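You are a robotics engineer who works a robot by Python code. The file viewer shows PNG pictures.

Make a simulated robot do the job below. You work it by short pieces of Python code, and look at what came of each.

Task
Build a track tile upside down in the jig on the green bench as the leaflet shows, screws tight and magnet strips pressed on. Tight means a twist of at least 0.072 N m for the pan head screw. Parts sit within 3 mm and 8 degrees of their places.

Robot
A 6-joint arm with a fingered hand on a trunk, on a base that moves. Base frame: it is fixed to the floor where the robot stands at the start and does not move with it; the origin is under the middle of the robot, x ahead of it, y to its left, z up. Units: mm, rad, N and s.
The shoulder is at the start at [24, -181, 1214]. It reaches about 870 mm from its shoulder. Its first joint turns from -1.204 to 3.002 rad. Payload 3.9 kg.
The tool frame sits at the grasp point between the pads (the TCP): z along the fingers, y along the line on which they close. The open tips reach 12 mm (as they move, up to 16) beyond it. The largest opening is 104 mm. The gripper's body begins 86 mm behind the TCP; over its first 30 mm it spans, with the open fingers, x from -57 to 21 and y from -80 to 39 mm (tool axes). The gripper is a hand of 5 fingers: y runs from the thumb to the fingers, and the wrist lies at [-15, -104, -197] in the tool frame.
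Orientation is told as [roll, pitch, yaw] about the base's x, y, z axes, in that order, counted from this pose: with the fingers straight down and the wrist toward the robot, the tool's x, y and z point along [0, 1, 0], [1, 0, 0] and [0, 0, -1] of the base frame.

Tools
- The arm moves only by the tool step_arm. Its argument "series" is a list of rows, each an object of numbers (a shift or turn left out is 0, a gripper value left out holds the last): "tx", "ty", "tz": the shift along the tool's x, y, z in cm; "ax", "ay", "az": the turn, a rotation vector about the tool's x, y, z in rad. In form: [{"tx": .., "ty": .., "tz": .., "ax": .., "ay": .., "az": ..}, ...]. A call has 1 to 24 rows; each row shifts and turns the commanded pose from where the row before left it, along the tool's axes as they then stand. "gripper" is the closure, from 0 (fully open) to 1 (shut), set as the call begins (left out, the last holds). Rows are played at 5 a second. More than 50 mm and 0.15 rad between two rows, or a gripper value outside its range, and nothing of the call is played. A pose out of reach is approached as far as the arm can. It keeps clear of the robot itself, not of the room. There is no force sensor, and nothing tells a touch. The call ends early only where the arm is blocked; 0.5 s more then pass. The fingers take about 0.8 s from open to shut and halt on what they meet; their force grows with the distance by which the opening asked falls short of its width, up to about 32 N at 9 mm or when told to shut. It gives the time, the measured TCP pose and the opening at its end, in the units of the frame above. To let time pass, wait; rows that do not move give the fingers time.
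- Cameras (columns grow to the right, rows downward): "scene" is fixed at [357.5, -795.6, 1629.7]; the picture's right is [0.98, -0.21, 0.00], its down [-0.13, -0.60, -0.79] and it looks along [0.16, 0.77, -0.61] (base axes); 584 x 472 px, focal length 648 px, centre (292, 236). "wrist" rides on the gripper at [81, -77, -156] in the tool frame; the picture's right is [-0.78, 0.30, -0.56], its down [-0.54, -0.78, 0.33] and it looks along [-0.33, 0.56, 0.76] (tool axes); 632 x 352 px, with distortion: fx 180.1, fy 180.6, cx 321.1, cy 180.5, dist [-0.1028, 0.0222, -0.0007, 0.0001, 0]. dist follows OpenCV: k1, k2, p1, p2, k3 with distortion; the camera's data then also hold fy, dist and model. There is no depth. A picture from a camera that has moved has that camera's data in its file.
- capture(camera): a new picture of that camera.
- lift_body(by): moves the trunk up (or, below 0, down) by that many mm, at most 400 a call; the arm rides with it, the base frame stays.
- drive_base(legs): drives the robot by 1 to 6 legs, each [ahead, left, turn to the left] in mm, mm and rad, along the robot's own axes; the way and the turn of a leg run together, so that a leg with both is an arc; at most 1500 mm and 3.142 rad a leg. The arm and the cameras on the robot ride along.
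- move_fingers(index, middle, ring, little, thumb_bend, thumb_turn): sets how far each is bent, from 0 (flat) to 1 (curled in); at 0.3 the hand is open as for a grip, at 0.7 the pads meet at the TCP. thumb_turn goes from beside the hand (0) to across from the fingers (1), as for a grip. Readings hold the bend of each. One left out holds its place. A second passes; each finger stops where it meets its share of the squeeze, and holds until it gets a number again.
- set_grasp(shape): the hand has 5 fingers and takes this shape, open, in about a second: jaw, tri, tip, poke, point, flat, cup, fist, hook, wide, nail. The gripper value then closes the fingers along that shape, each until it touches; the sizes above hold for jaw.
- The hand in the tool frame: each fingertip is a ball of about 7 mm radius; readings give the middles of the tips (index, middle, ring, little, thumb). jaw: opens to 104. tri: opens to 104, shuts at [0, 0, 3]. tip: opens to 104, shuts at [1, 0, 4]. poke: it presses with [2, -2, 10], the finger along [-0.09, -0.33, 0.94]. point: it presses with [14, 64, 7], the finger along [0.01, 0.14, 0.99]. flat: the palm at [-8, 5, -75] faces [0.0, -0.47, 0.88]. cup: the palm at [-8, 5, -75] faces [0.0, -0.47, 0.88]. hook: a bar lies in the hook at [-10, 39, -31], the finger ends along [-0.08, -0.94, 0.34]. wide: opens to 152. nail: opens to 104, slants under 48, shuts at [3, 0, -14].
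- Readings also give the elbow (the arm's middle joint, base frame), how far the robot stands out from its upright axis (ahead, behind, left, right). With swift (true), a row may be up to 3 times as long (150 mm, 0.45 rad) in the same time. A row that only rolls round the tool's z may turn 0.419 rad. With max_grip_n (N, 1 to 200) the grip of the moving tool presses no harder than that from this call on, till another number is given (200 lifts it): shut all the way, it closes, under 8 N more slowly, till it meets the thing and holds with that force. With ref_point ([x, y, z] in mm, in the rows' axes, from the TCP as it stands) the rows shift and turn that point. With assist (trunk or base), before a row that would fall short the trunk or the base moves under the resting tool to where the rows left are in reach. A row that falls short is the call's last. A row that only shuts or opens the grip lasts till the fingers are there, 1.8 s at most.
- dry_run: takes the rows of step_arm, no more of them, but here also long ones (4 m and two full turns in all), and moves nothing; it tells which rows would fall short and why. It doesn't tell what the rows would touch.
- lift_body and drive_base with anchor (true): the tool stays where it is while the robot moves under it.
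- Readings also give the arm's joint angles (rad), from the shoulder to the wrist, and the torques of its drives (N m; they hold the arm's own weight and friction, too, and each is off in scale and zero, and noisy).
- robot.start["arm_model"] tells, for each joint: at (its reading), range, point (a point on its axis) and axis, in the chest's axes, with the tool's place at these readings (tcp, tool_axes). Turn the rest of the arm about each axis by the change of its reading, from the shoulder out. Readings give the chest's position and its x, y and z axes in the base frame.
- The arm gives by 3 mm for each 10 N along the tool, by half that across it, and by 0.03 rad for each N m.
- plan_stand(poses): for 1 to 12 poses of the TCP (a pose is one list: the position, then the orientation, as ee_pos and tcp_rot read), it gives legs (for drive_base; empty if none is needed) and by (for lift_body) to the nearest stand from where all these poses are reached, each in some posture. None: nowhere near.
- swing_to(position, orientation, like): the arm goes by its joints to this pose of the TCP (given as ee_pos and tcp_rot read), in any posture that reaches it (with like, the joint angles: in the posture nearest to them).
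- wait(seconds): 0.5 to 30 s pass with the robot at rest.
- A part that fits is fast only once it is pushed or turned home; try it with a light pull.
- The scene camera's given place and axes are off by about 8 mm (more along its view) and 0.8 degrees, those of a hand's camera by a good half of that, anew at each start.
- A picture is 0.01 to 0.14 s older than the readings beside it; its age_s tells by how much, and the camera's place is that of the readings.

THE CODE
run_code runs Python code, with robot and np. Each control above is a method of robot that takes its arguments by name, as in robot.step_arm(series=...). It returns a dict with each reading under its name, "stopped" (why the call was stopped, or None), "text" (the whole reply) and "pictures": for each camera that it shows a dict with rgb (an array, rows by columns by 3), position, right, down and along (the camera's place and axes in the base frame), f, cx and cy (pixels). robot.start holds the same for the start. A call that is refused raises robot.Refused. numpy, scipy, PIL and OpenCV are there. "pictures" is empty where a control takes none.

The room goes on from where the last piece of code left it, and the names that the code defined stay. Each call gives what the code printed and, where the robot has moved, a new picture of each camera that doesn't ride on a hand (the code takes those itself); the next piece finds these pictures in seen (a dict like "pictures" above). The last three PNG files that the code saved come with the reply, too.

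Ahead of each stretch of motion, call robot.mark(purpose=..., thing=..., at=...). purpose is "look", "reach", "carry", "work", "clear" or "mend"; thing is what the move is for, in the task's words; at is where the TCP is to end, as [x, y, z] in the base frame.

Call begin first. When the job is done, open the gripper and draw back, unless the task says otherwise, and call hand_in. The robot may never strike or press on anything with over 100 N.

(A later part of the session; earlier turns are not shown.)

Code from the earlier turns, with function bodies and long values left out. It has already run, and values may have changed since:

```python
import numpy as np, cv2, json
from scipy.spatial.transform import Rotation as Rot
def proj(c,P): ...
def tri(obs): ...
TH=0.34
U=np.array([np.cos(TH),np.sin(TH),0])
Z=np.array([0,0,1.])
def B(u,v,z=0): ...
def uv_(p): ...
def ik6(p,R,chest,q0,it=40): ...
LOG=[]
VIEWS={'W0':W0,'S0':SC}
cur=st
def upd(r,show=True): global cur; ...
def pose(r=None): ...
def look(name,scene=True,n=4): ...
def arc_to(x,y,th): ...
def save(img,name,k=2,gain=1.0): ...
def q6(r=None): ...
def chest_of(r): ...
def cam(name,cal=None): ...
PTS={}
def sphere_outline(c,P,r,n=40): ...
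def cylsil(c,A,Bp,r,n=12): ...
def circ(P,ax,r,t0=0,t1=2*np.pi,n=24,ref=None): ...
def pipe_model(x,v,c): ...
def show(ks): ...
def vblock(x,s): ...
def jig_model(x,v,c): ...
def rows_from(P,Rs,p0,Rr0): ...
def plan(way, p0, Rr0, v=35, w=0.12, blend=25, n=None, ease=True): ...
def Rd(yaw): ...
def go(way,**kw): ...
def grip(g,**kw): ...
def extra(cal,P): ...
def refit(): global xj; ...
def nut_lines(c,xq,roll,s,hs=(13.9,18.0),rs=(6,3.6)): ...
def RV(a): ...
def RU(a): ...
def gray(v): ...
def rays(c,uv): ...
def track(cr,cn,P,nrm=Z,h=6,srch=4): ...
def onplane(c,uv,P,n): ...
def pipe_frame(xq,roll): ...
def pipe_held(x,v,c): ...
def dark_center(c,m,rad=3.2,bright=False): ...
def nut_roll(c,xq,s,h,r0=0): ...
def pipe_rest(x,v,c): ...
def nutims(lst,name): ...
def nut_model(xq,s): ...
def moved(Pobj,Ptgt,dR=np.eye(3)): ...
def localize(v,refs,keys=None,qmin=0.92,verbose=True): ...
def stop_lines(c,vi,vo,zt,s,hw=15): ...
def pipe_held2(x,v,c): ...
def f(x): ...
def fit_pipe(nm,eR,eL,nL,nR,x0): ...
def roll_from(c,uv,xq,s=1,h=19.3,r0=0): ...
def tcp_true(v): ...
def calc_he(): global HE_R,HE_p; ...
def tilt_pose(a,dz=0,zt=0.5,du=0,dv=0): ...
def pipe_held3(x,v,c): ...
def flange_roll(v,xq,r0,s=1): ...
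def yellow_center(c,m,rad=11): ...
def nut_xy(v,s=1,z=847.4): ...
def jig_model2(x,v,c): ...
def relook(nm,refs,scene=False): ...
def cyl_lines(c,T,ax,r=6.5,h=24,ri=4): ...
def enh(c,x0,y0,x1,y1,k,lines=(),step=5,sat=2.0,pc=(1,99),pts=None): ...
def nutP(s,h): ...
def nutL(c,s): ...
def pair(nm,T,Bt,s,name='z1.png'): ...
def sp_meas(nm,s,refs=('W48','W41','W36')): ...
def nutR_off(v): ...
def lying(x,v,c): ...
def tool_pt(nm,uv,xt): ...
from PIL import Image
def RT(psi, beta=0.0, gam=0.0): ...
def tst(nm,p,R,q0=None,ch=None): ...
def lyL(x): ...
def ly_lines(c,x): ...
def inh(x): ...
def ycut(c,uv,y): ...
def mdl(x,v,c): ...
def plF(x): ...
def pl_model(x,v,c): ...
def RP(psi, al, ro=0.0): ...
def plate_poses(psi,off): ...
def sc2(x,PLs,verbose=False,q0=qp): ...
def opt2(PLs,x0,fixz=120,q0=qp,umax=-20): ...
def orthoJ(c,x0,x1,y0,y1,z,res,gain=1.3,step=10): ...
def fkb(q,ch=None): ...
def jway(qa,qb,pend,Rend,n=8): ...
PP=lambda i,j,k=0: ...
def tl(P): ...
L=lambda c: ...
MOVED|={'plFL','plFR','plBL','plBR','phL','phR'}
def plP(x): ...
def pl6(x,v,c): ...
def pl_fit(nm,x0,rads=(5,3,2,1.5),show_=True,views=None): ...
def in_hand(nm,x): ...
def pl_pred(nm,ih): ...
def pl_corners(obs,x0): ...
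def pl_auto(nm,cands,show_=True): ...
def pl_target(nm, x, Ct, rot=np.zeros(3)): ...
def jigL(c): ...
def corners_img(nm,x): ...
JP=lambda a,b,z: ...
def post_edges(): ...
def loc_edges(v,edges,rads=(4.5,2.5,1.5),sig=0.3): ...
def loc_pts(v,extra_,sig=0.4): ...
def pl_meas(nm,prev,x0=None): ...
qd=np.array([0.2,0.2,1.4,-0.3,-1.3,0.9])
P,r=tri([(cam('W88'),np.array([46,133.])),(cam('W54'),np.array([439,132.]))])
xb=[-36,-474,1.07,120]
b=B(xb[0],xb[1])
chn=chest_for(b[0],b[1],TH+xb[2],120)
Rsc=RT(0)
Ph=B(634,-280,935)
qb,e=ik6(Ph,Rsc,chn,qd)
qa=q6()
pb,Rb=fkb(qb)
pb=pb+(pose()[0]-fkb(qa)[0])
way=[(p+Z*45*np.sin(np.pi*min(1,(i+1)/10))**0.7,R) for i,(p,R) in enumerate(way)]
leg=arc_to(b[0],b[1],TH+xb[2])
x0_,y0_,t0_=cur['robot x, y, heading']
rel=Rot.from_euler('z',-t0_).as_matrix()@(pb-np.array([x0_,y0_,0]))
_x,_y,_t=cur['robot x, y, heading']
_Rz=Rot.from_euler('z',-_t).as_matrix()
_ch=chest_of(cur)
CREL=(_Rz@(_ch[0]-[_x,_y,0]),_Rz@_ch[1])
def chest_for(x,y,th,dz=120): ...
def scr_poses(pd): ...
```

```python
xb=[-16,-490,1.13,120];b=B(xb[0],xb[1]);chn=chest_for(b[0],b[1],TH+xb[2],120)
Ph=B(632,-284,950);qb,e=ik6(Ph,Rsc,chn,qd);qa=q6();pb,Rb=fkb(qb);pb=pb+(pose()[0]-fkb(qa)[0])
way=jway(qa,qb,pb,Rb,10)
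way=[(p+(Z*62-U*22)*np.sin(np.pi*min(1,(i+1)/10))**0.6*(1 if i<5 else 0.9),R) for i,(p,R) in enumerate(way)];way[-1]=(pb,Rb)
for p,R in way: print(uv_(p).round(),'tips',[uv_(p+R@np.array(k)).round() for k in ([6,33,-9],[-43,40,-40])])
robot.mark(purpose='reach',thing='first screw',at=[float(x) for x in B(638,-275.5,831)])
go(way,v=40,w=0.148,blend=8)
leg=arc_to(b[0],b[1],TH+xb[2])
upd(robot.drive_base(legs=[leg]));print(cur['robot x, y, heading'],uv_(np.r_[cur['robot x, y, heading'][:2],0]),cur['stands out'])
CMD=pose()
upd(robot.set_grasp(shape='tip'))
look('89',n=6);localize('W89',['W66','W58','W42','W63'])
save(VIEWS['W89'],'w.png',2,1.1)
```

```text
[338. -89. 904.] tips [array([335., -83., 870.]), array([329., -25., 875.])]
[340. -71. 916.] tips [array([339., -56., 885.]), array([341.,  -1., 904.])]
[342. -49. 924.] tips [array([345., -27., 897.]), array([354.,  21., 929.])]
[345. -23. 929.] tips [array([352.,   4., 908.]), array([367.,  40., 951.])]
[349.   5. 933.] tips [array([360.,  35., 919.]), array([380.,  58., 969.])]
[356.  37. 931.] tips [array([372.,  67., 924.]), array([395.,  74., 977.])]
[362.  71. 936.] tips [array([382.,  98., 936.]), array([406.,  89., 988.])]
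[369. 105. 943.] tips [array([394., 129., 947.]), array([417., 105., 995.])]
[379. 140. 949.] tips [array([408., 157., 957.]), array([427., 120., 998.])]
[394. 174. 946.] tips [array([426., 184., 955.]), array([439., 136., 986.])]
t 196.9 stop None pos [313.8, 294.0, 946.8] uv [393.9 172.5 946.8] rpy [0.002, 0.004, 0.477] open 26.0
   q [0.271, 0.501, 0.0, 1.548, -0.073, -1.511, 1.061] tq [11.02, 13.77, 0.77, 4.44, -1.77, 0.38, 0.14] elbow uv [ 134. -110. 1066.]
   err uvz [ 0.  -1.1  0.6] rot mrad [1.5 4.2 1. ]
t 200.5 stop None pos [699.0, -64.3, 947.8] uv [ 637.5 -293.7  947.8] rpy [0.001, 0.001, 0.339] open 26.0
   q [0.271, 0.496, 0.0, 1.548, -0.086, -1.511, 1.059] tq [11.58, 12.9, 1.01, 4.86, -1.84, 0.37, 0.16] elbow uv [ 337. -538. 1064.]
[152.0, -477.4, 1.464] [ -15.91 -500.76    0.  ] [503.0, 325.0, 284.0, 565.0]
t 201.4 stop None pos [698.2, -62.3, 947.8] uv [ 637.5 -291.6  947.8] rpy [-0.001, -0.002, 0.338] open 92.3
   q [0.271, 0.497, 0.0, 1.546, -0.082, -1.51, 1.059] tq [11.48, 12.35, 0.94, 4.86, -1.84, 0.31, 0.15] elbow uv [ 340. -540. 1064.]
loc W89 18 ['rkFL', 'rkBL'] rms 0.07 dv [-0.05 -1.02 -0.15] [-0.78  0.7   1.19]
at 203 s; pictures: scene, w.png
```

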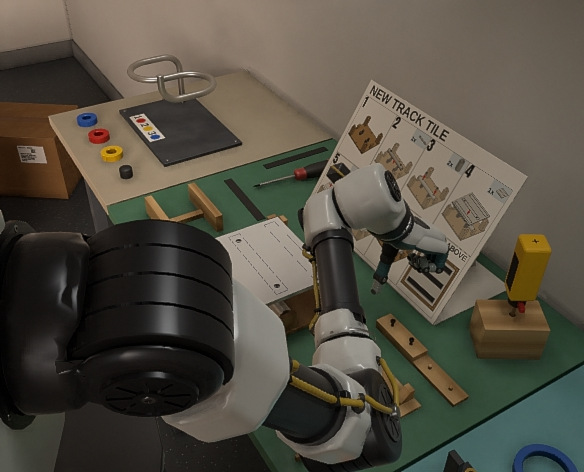

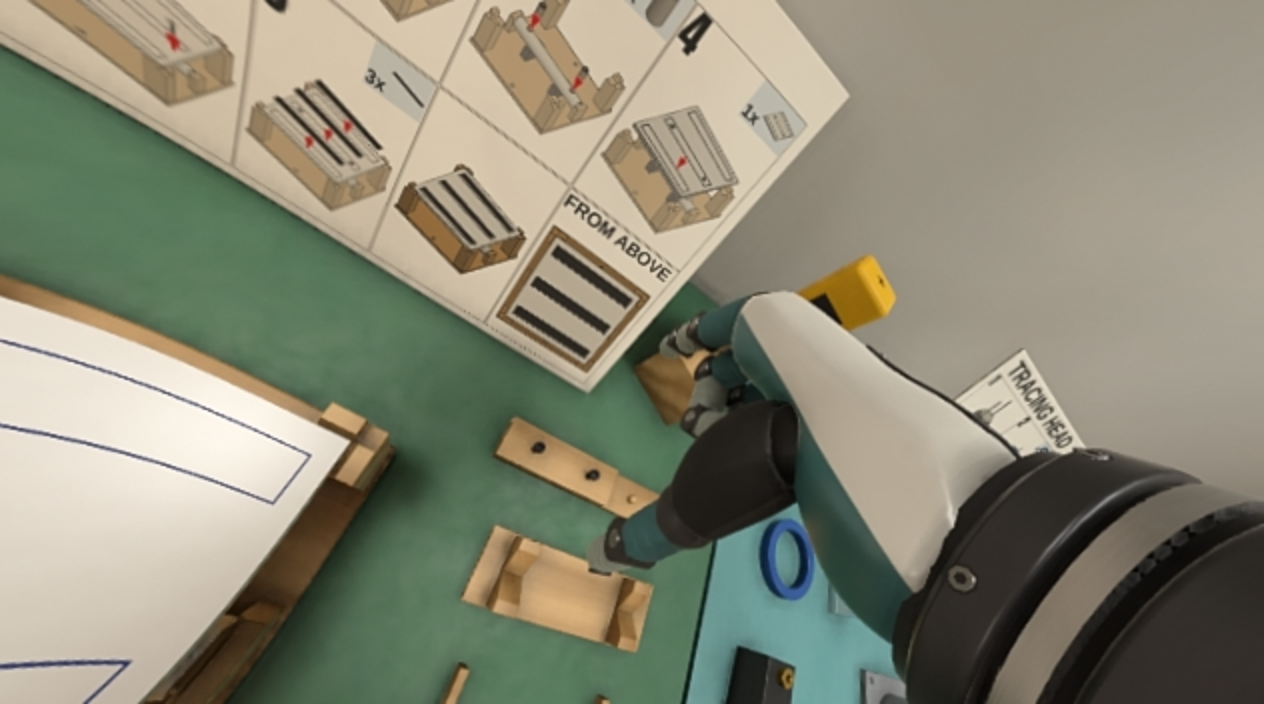

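```python
def scr_lines(c,P,r=4.3,h=3.3,rs=2.1,L=7.5,ax=Z):
    return [proj(c,k) for k in [circ(P,ax,r*0.8),circ(P-ax*1.0,ax,r),circ(P-ax*h,ax,r)]+cylsil(c,P-ax*h,P-ax*(h+L),rs)+[circ(P-ax*(h+L),ax,rs)]]
for nm in ('scrL','scrR'):
    ims=[]
    for v in ('W56','W63','W58','S89','W42','W89'):
        c=cam(v);m=proj(c,PTS[nm]-Z*4)[0].round().astype(int)
        ims.append(enh(c,m[0]-10,m[1]-10,m[0]+10,m[1]+10,15,scr_lines(c,PTS[nm]),sat=1.2,step=5,pc=(0.5,99)))
    if nm=='scrL': top=np.concatenate(ims,1)
Image.fromarray(np.concatenate([top,np.concatenate(ims,1)],0)).save('z2.png')
```

```text
at 203 s; pictures: z2.png
```

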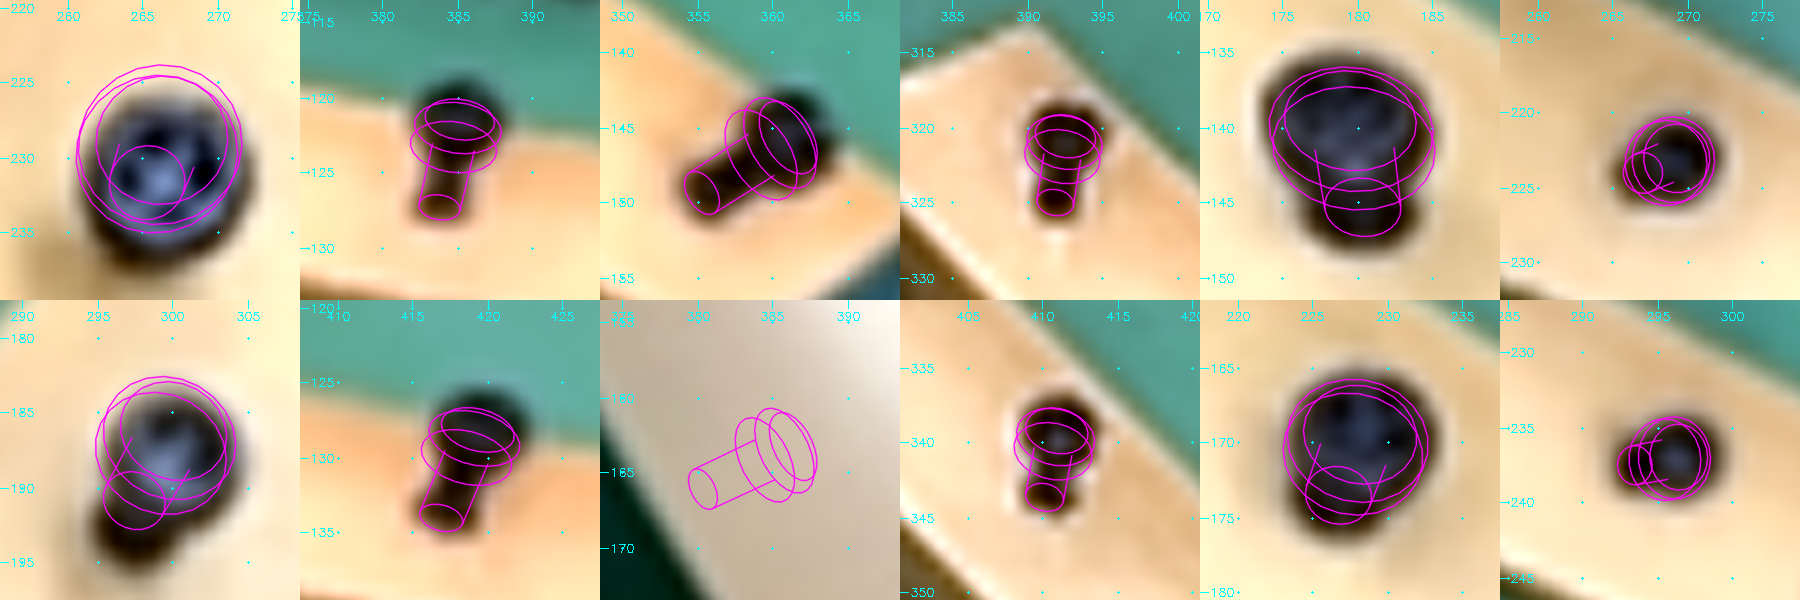

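```python
MOVED|={'scrL','scrR'}
SL=PTS['scrL'].copy();SR=PTS['scrR'].copy()
Rsc=RT(0,0,2.5);midS=np.array([0.4,-0.5,3.0])
Pg=SL-Z*0.4-Rsc@midS
go([(Pg+Z*25,Rsc),(Pg+Z*1.0,Rsc)],v=26,blend=10,gripper=0.81,max_grip_n=6)
def tipview(nm,P,L=lambda c:[],half=22,k=16,fn='z1.png'):
    out=[]
    for c in (cam('W'+nm),cam('S'+nm)):
        m=proj(c,P)[0].round().astype(int)
        out.append(np.concatenate([enh(c,m[0]-half,m[1]-half+4,m[0]+half,m[1]+half-4,k,sat=1.3),enh(c,m[0]-half,m[1]-half+4,m[0]+half,m[1]+half-4,k,L(c),sat=1.3)],1))
    Image.fromarray(np.concatenate(out,0)).save(fn)
look('90',n=6);localize('W90',['W89','W42','W58'])
p,R=tcp_true('W90');print('true-cmd',uv_(p-CMD[0]));tp=p+np.array(cur['fingertips'])@R.T;print(cur['fingertips']);print('tips-head',[uv_(t-SL).round(1) for t in tp[[0,4]]])
tipview('90',SL,lambda c:scr_lines(c,SL+Z*1.8,L=9)+[sphere_outline(c,t,7) for t in tp[[0,4]]])
```

```text
t 206.8 stop None pos [693.1, -45.4, 832.4] uv [ 638.3 -273.9  832.4] rpy [-0.003, -0.046, 0.34] open 21.2
   q [0.3, 0.346, 0.0, 1.147, -0.302, -1.131, 1.164] tq [11.41, 10.93, 0.93, 5.39, -1.81, 0.24, 0.14] elbow uv [ 305. -508. 1047.]
   err uvz [-0.   1.9 -0.7] rot mrad [-3.  -2.4 -0.1]
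loc W90 12 ['rkBL'] rms 0.08 dv [ 0.79 -0.65 -0.52] [-0.73  0.33 -0.17]
true-cmd [ 0.36  1.86 -1.15]
[[1.3, 15.6, 3.5], [-8.9, -3.9, -47.2], [-25.2, -7.4, -55.1], [-36.1, -8.4, -62.4], [-0.3, -18.6, 2.9]]
tips-head [array([16.5,  2.7, -0.3]), array([-17.7,   1.2,  -1.3])]
at 207 s; pictures: scene, z1.png
```

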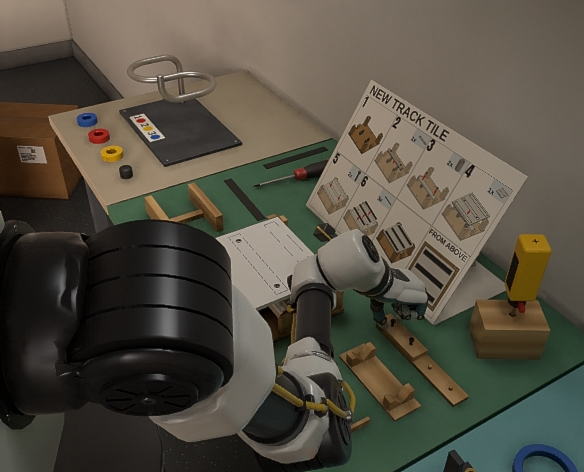

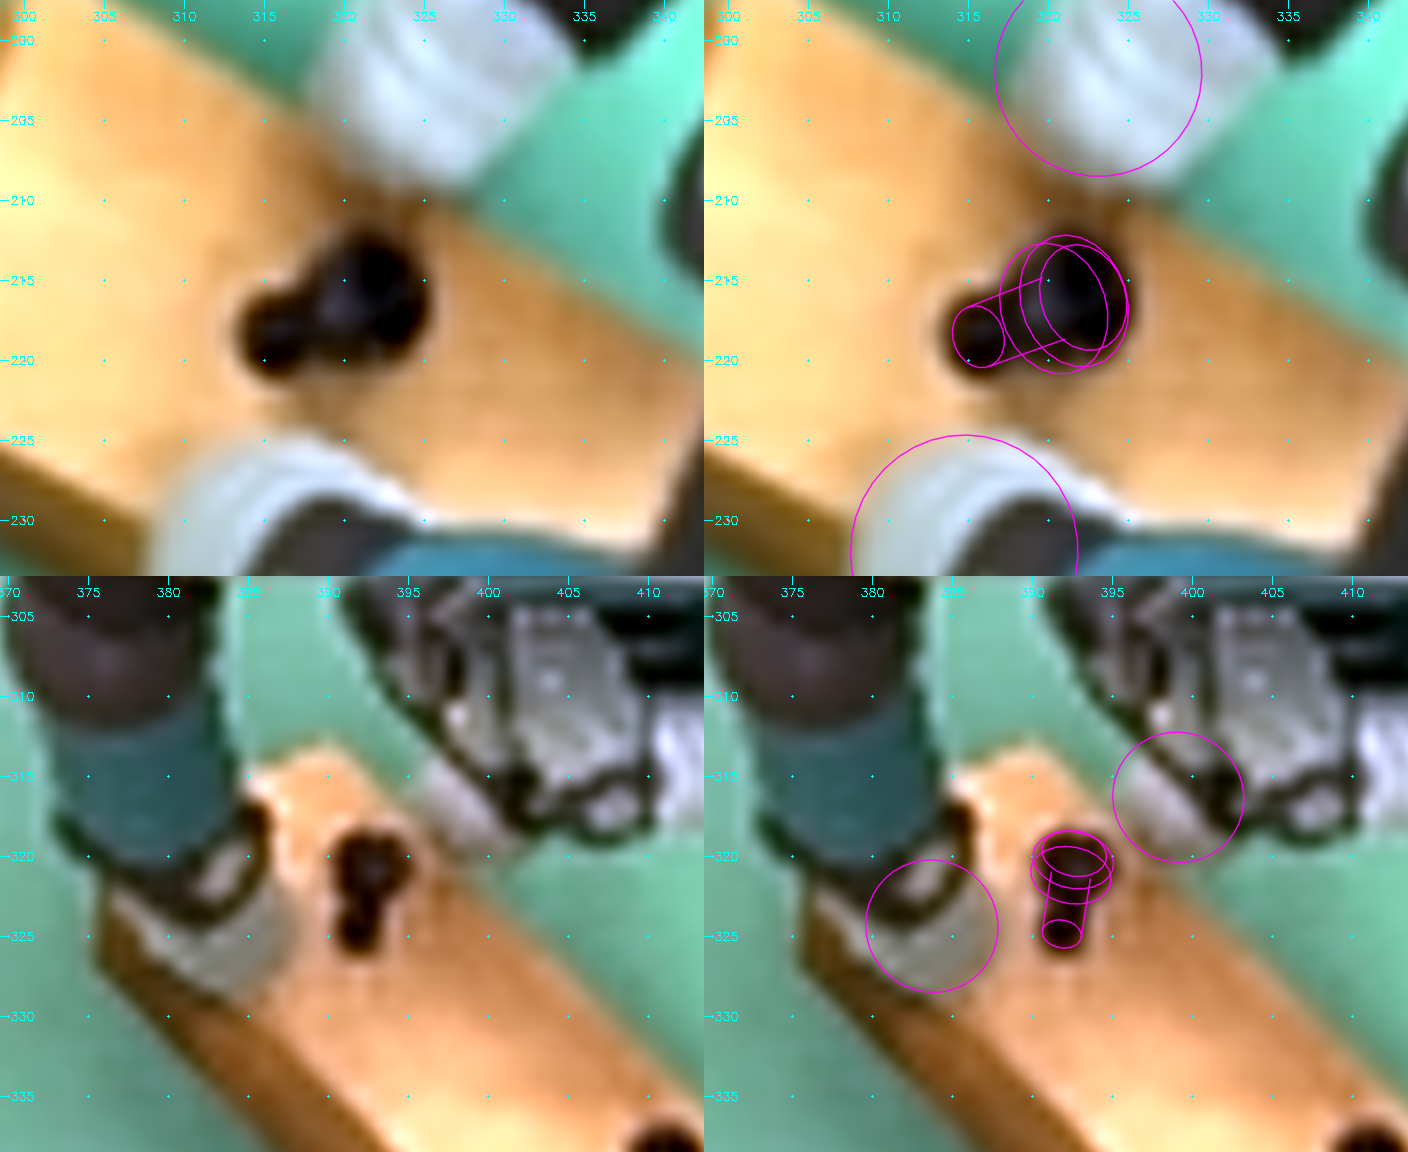

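```python
go([(CMD[0]+B(0.4,-1.4,0.2),CMD[1])],n=1)
look('91',n=6);localize('W91',['W90','W89'])
p,R=tcp_true('W91');print('true-cmd',uv_(p-CMD[0]),'head in tool',R.T@(SL-p));print(cur['fingertips'])
```

```text
t 207.4 stop None pos [694.9, -47.0, 833.0] uv [ 639.4 -276.   833. ] rpy [-0.003, -0.046, 0.34] open 21.2
   q [0.295, 0.351, 0.0, 1.155, -0.295, -1.134, 1.161] tq [11.51, 11.8, 0.86, 5.26, -1.74, 0.3, 0.16] elbow uv [ 307. -511. 1050.]
   err uvz [ 0.8  1.2 -0.3] rot mrad [-3.  -2.4 -0.1]
loc W91 12 ['rkBL'] rms 0.08 dv [0.79 0.12 1.31] [-0.77 -0.67  0.14]
true-cmd [ 0.89  1.32 -0.3 ] head in tool [ 0.49 -1.81  3.44]
[[1.3, 15.6, 3.5], [-8.9, -3.9, -47.2], [-25.2, -7.4, -55.1], [-36.1, -8.4, -62.4], [-0.3, -18.6, 2.9]]
at 207 s; pictures: scene
```

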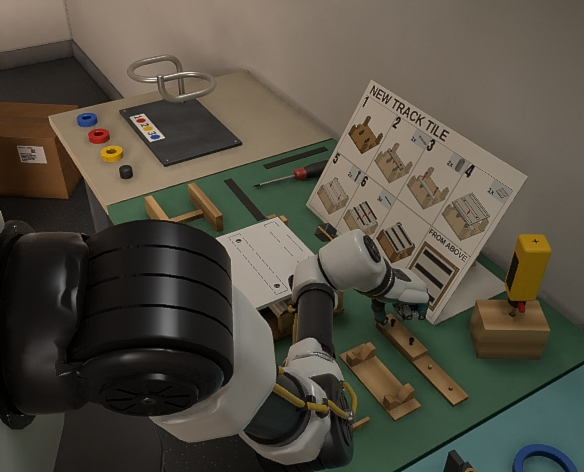

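```python
grip(0.955,max_grip_n=6,n=3)
look('92',n=4);localize('W92',['W91','W90'],verbose=False)
robot.mark(purpose='carry',thing='first screw',at=[float(x) for x in JP(0,71,892)])
go([(CMD[0]+Z*36,CMD[1])],v=8)
print(cur['fingertips'])
look('93',n=8);localize('W93',['W91','W89'])
p,R=tcp_true('W93');Hd=p+R@np.array([0.4,-1,3.3])
tipview('93',Hd-Z*12,lambda c:scr_lines(c,Hd+Z*1.8,L=25))
```

```text
t 209.1 stop None pos [694.9, -47.0, 833.2] uv [ 639.4 -276.   833.2] rpy [-0.002, -0.047, 0.339] open 8.1
   q [0.295, 0.351, 0.0, 1.155, -0.295, -1.134, 1.161] tq [11.86, 10.75, 0.95, 5.15, -1.77, 0.27, 0.15] elbow uv [ 307. -511. 1050.]
   tips [[0.5, 9.1, 3.3], [-8.7, -2.2, -53.7], [-25.3, -6.6, -62.3], [-36.9, -7.3, -67.1], [-0.1, -11.0, 3.6]] [0.69, 0.98, 0.99, 1.0, 0.67, 1.0]
t 211.0 stop None pos [695.1, -47.8, 868.3] uv [ 639.4 -276.9  868.3] rpy [-0.002, -0.047, 0.339] open 5.7
   q [0.284, 0.379, 0.0, 1.283, -0.251, -1.248, 1.121] tq [11.83, 11.85, 0.81, 5.35, -1.83, 0.3, 0.14] elbow uv [ 311. -517. 1051.]
   err uvz [ 0.7  0.4 -1. ] rot mrad [-2.  -3.4 -1.1]
[[0.6, 8.6, 4.5], [-8.6, -3.8, -47.0], [-25.1, -5.6, -55.8], [-35.6, -8.3, -62.7], [0.2, -9.0, 2.1]]
loc W93 13 ['rkFL', 'rkBL'] rms 0.09 dv [ 0.06  0.29 -0.56] [-0.81  0.61  1.59]
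at 211 s; pictures: scene, z1.png
```

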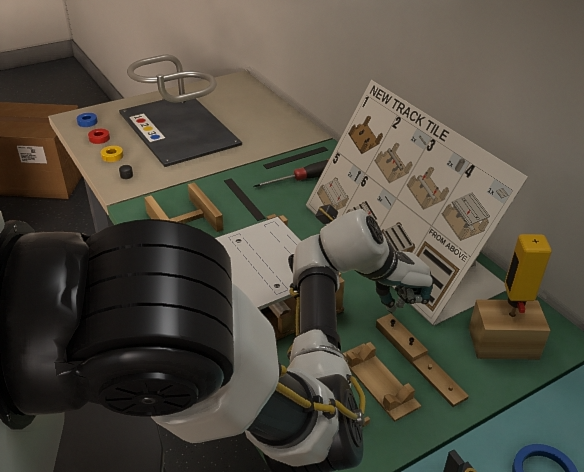

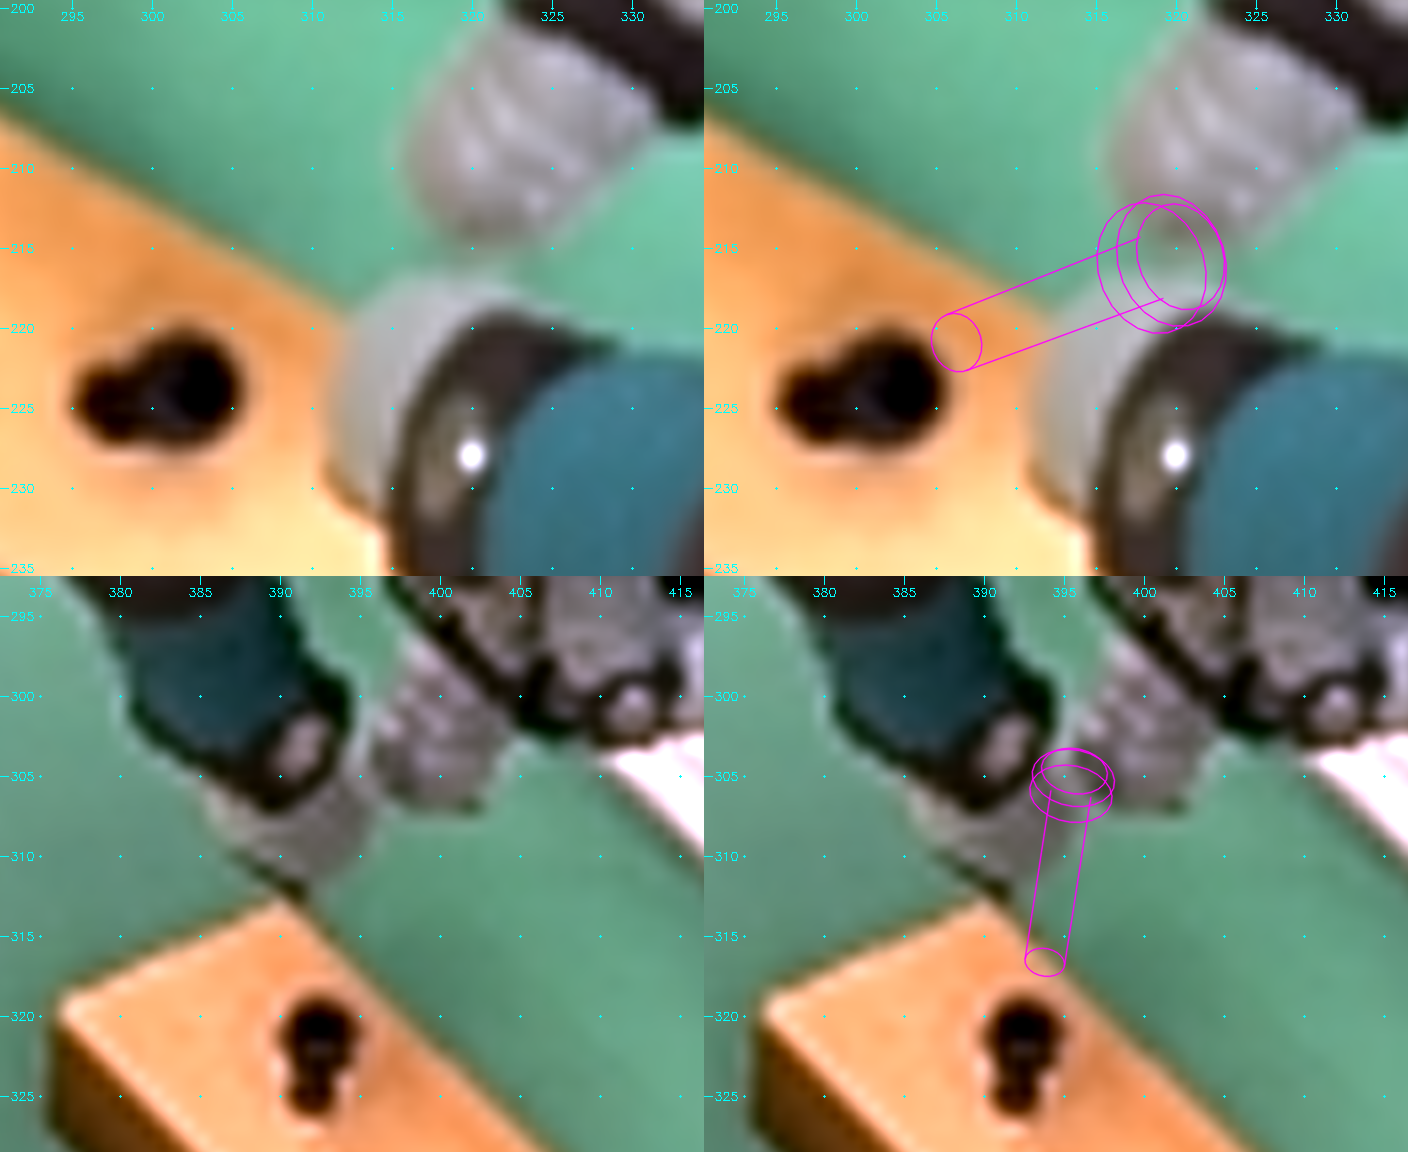

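```python
out=[]
for nm in ('91','92','93'):
    col=[]
    for k in 'WS':
        c=cam(k+nm);m=proj(c,SL)[0].round().astype(int)
        col.append(enh(c,m[0]-15,m[1]-15,m[0]+15,m[1]+15,19,[proj(c,circ(SL,Z,4.3))],sat=1.3))
    out.append(np.concatenate(col,0))
Image.fromarray(np.concatenate(out,1)).save('z1.png')
for l in LOG[-4:]: print(l['time'],l['opening'],l['bend'],l['fingertips'][0],l['fingertips'][4],l['joint torques'])
```

```text
206.8 21.2 [0.63, 0.93, 0.95, 0.96, 0.62, 1.0] [1.3, 15.6, 3.5] [-0.3, -18.6, 2.9] [11.41, 10.93, 0.93, 5.39, -1.81, 0.24, 0.14]
207.4 21.2 [0.63, 0.93, 0.95, 0.96, 0.62, 1.0] [1.3, 15.6, 3.5] [-0.3, -18.6, 2.9] [11.51, 11.8, 0.86, 5.26, -1.74, 0.3, 0.16]
209.1 8.1 [0.69, 0.98, 0.99, 1.0, 0.67, 1.0] [0.5, 9.1, 3.3] [-0.1, -11.0, 3.6] [11.86, 10.75, 0.95, 5.15, -1.77, 0.27, 0.15]
211.0 5.7 [0.68, 0.93, 0.96, 0.97, 0.68, 1.0] [0.6, 8.6, 4.5] [0.2, -9.0, 2.1] [11.83, 11.85, 0.81, 5.35, -1.83, 0.3, 0.14]
at 211 s; pictures: z1.png
```

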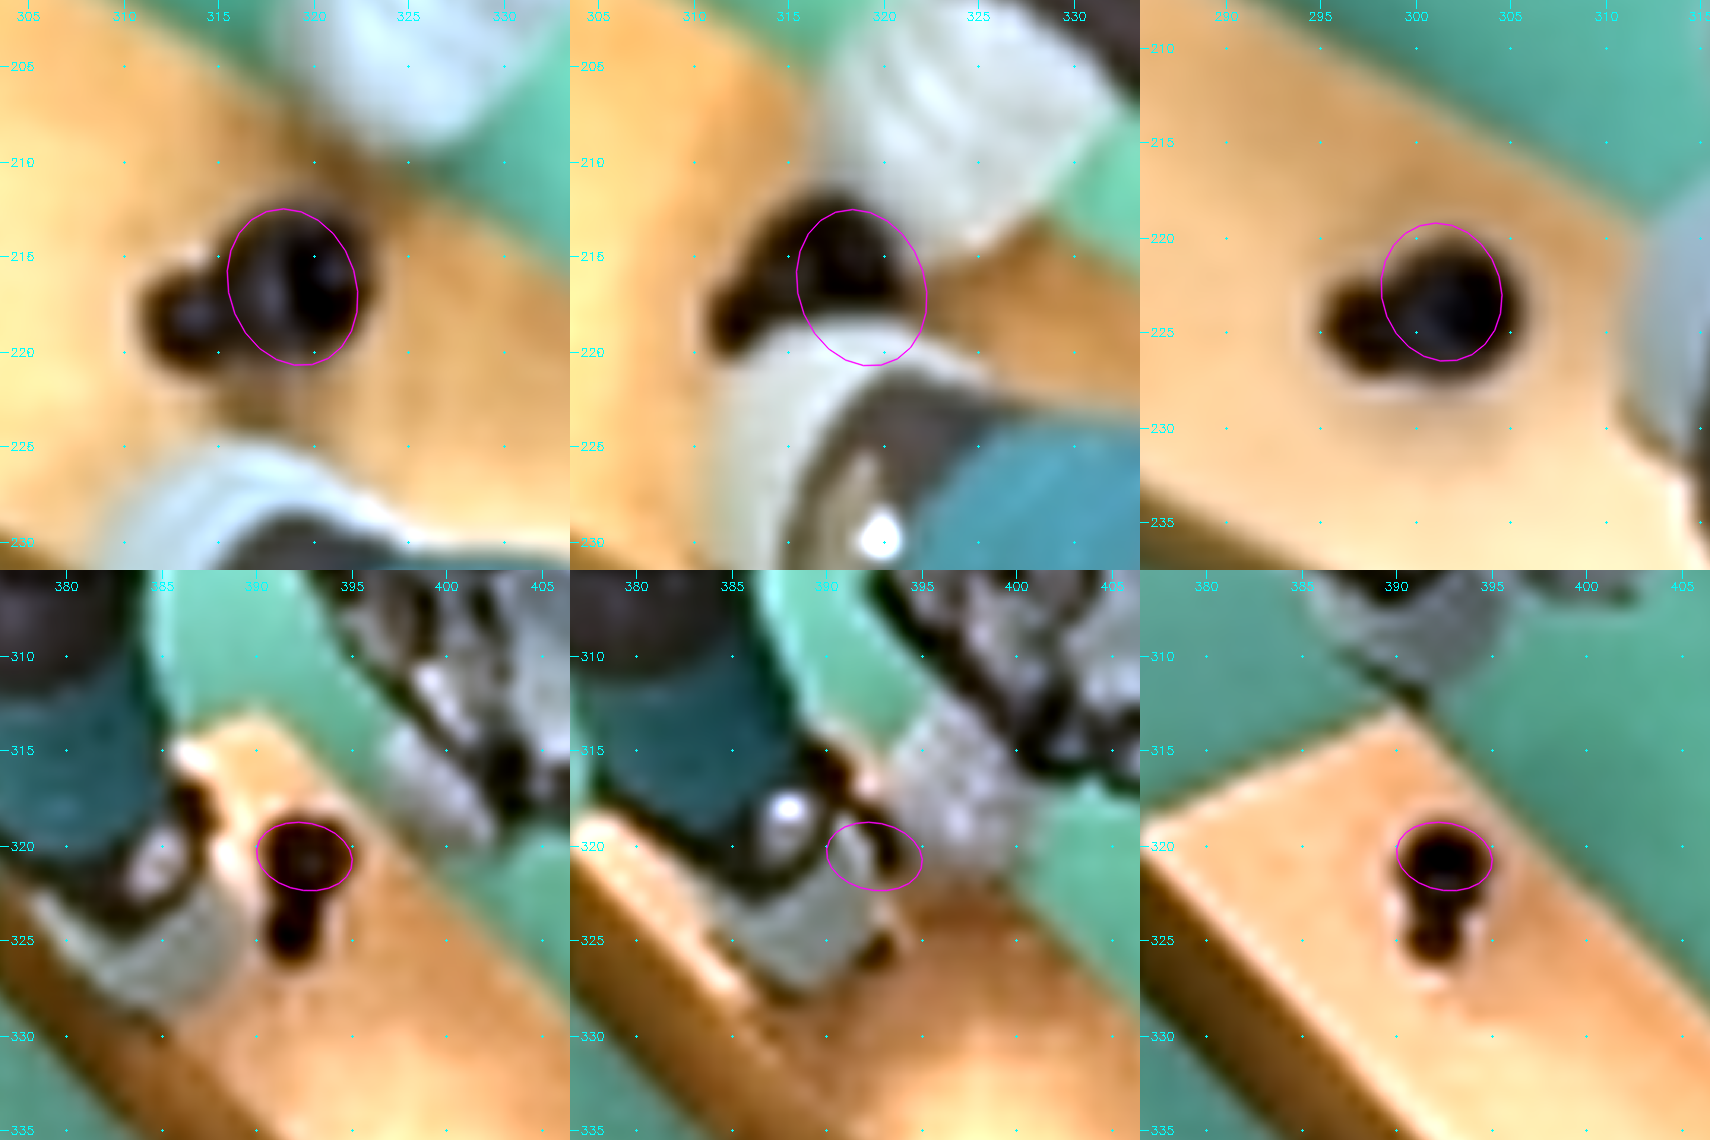

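```python
def head_meas(nm,P0):
    cw,cs=cam('W'+nm),cam('S'+nm);return P0
robot.mark(purpose='mend',thing='first screw',at=[float(x) for x in SL+Z*3])
cw,cs=cam('W93'),cam('S93')
Hn,r=tri([(cw,np.array([301.9,223.7])),(cs,np.array([392.4,321.1]))]);print(uv_(Hn),uv_(SL),r)
upd(robot.set_grasp(shape='tri'))
Rsc=RT(0,0,4);midS=np.array([0.3,1.3,3.0]);Hn[2]=829.4
Pg=Hn-Rsc@midS
go([(Pg+Z*12,Rsc),(Pg+Z*0.6,Rsc)],v=9,blend=4,gripper=0.83,max_grip_n=6)
look('94',n=6);localize('W94',['W91','W90','W89'])
p,R=tcp_true('W94');print('true-cmd',uv_(p-CMD[0]),'head in tool',R.T@(Hn-p));tp=p+np.array(cur['fingertips'])@R.T;print(cur['fingertips'])
tipview('94',Hn,lambda c:scr_lines(c,Hn+Z*1.8,L=9)+[sphere_outline(c,t,7) for t in tp[[0,1,4]]],half=25,k=14)
```

```text
[ 637.14 -276.41  829.52] [ 637.93 -275.45  829.51] [array([-0.08,  0.09]), array([ 0.07, -0.04])]
t 211.9 stop None pos [695.1, -47.8, 868.2] uv [ 639.4 -276.9  868.2] rpy [-0.002, -0.047, 0.339] open 97.1
   q [0.284, 0.379, 0.0, 1.283, -0.251, -1.246, 1.121] tq [11.7, 11.52, 0.96, 5.35, -1.88, 0.3, 0.16] elbow uv [ 311. -517. 1051.]
t 213.9 stop None pos [691.3, -49.0, 832.4] uv [ 635.4 -276.7  832.4] rpy [-0.002, -0.073, 0.338] open 19.9
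   q [0.278, 0.337, 0.0, 1.169, -0.337, -1.126, 1.185] tq [11.56, 10.68, 1.02, 5.48, -1.83, 0.16, 0.13] elbow uv [ 298. -515. 1046.]
   err uvz [-0.2 -0.  -0.5] rot mrad [-2.  -3.2 -2.1]
loc W94 12 ['rkBL'] rms 0.08 dv [ 0.57  0.16 -0.7 ] [-1.91  0.15  0.35]
true-cmd [ 0.15  0.92 -0.73] head in tool [-0.61  1.16  2.86]
[[8.0, 14.2, 2.9], [-9.1, 14.4, 2.9], [-24.4, -6.8, -57.6], [-35.7, -7.6, -64.7], [0.5, -13.2, 2.4]]
at 214 s; pictures: scene, z1.png
```

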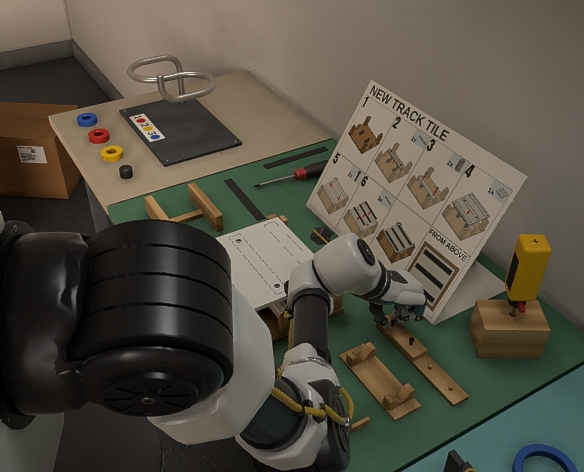

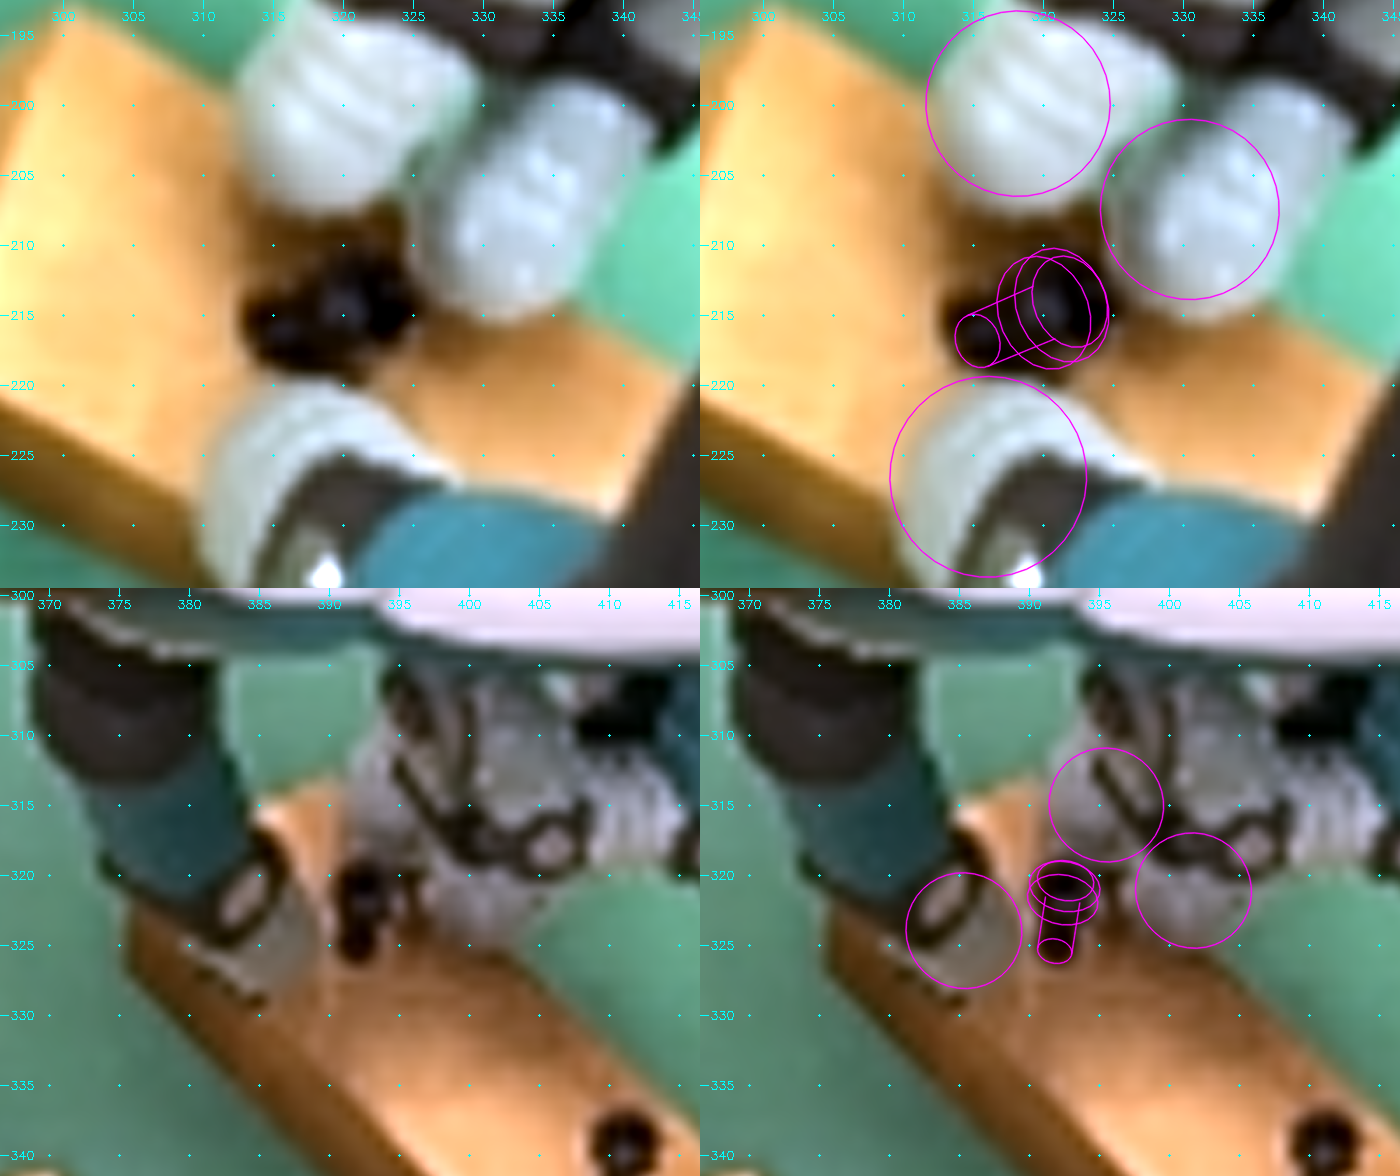

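```python
go([(CMD[0]+B(0.8,1.5,0.0),CMD[1])],n=1)
grip(0.985,max_grip_n=6,n=3)
look('95',n=6);localize('W95',['W94','W91'],verbose=False)
p,R=tcp_true('W95');print('true-cmd',uv_(p-CMD[0]),'hole axis in tool',R.T@(SL-p));tp=p+np.array(cur['fingertips'])@R.T
tipview('95',SL,lambda c:scr_lines(c,SL+Z*1.8,L=9),half=18,k=20)
```

```text
t 214.7 stop None pos [692.2, -46.1, 832.8] uv [ 637.2 -274.3  832.8] rpy [-0.002, -0.073, 0.338] open 17.4
   q [0.286, 0.339, 0.0, 1.161, -0.337, -1.124, 1.183] tq [11.2, 10.55, 1.0, 5.4, -1.85, 0.15, 0.11] elbow uv [ 303. -511. 1049.]
   err uvz [ 0.8  0.9 -0.1] rot mrad [-2.  -3.2 -2.1]
t 216.2 stop None pos [690.5, -45.2, 833.5] uv [ 635.9 -272.9  833.5] rpy [-0.002, -0.073, 0.338] open 0.0
   q [0.284, 0.337, 0.0, 1.162, -0.337, -1.124, 1.183] tq [11.58, 11.24, 0.94, 4.99, -1.96, 0.38, 0.18] elbow uv [ 303. -511. 1049.]
   tips [[8.4, 5.6, 4.1], [-8.8, 2.5, 2.1], [-25.7, -7.2, -60.3], [-35.7, -8.0, -66.7], [-0.5, -4.9, 2.2]] [0.7, 0.72, 0.99, 1.0, 0.71, 1.0]
true-cmd [0.1  0.93 0.3 ] hole axis in tool [-1.16  1.13  3.79]
at 216 s; pictures: scene, z1.png
```

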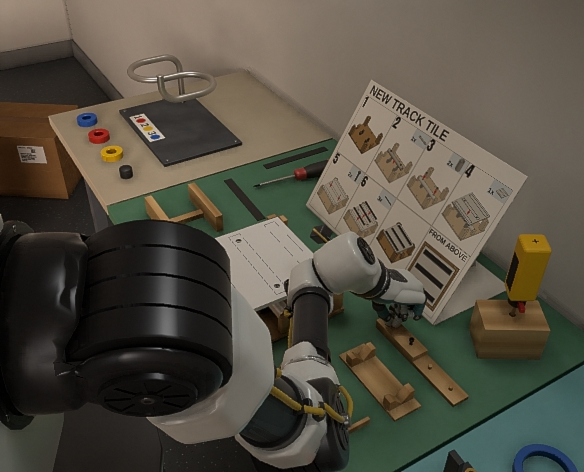

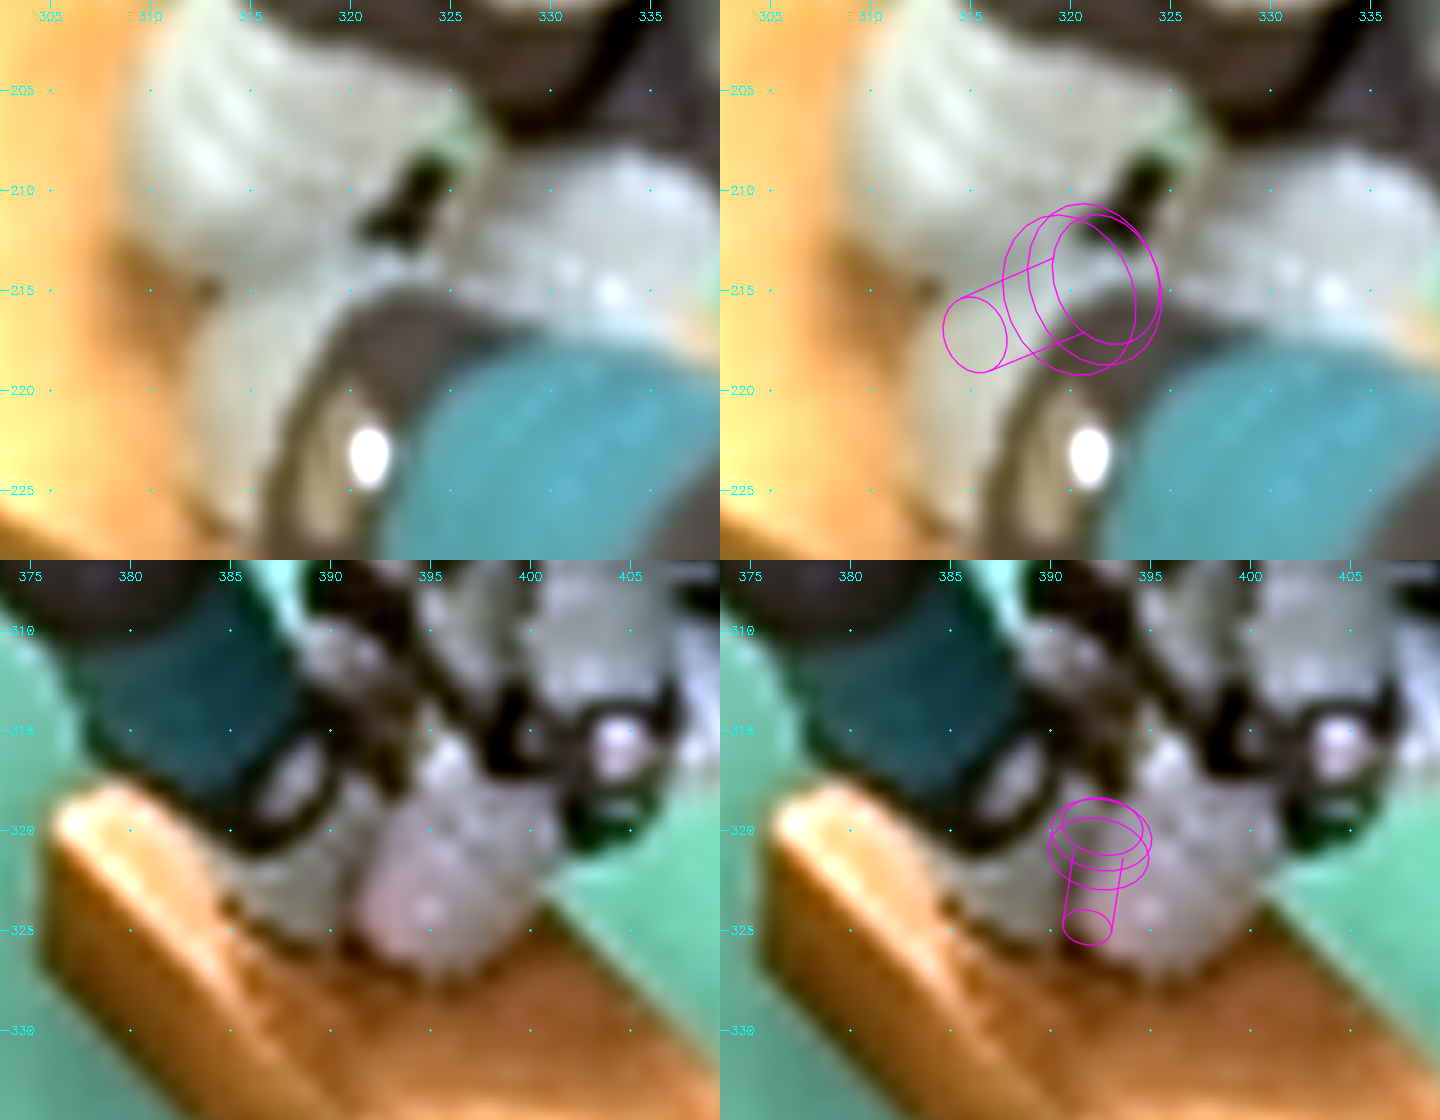

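```python
grip(0.83,max_grip_n=2.5,n=4)
look('96',n=6);localize('W96',['W94','W91'],verbose=False)
p,R=tcp_true('W96');print('true-cmd',uv_(p-CMD[0]),'hole axis in tool',R.T@(SL-p));tp=p+np.array(cur['fingertips'])@R.T
tipview('96',SL,lambda c:scr_lines(c,SL+Z*1.8,L=9)+[sphere_outline(c,t,7) for t in tp[[0,1,4]]],half=25,k=14)
```

```text
t 217.8 stop None pos [691.3, -46.8, 833.4] uv [ 636.1 -274.7  833.4] rpy [-0.002, -0.073, 0.338] open 17.1
   q [0.284, 0.337, 0.0, 1.161, -0.337, -1.124, 1.183] tq [11.51, 10.39, 0.85, 5.19, -1.83, 0.24, 0.16] elbow uv [ 303. -511. 1049.]
   tips [[9.4, 15.7, 4.4], [-9.4, 16.0, 4.9], [-25.1, -7.2, -56.4], [-36.1, -7.6, -61.7], [-0.2, -16.9, 2.9]] [0.62, 0.63, 0.95, 0.96, 0.63, 1.0]
true-cmd [0.72 0.81 0.06] hole axis in tool [-1.04  0.54  3.51]
at 218 s; pictures: scene, z1.png
```

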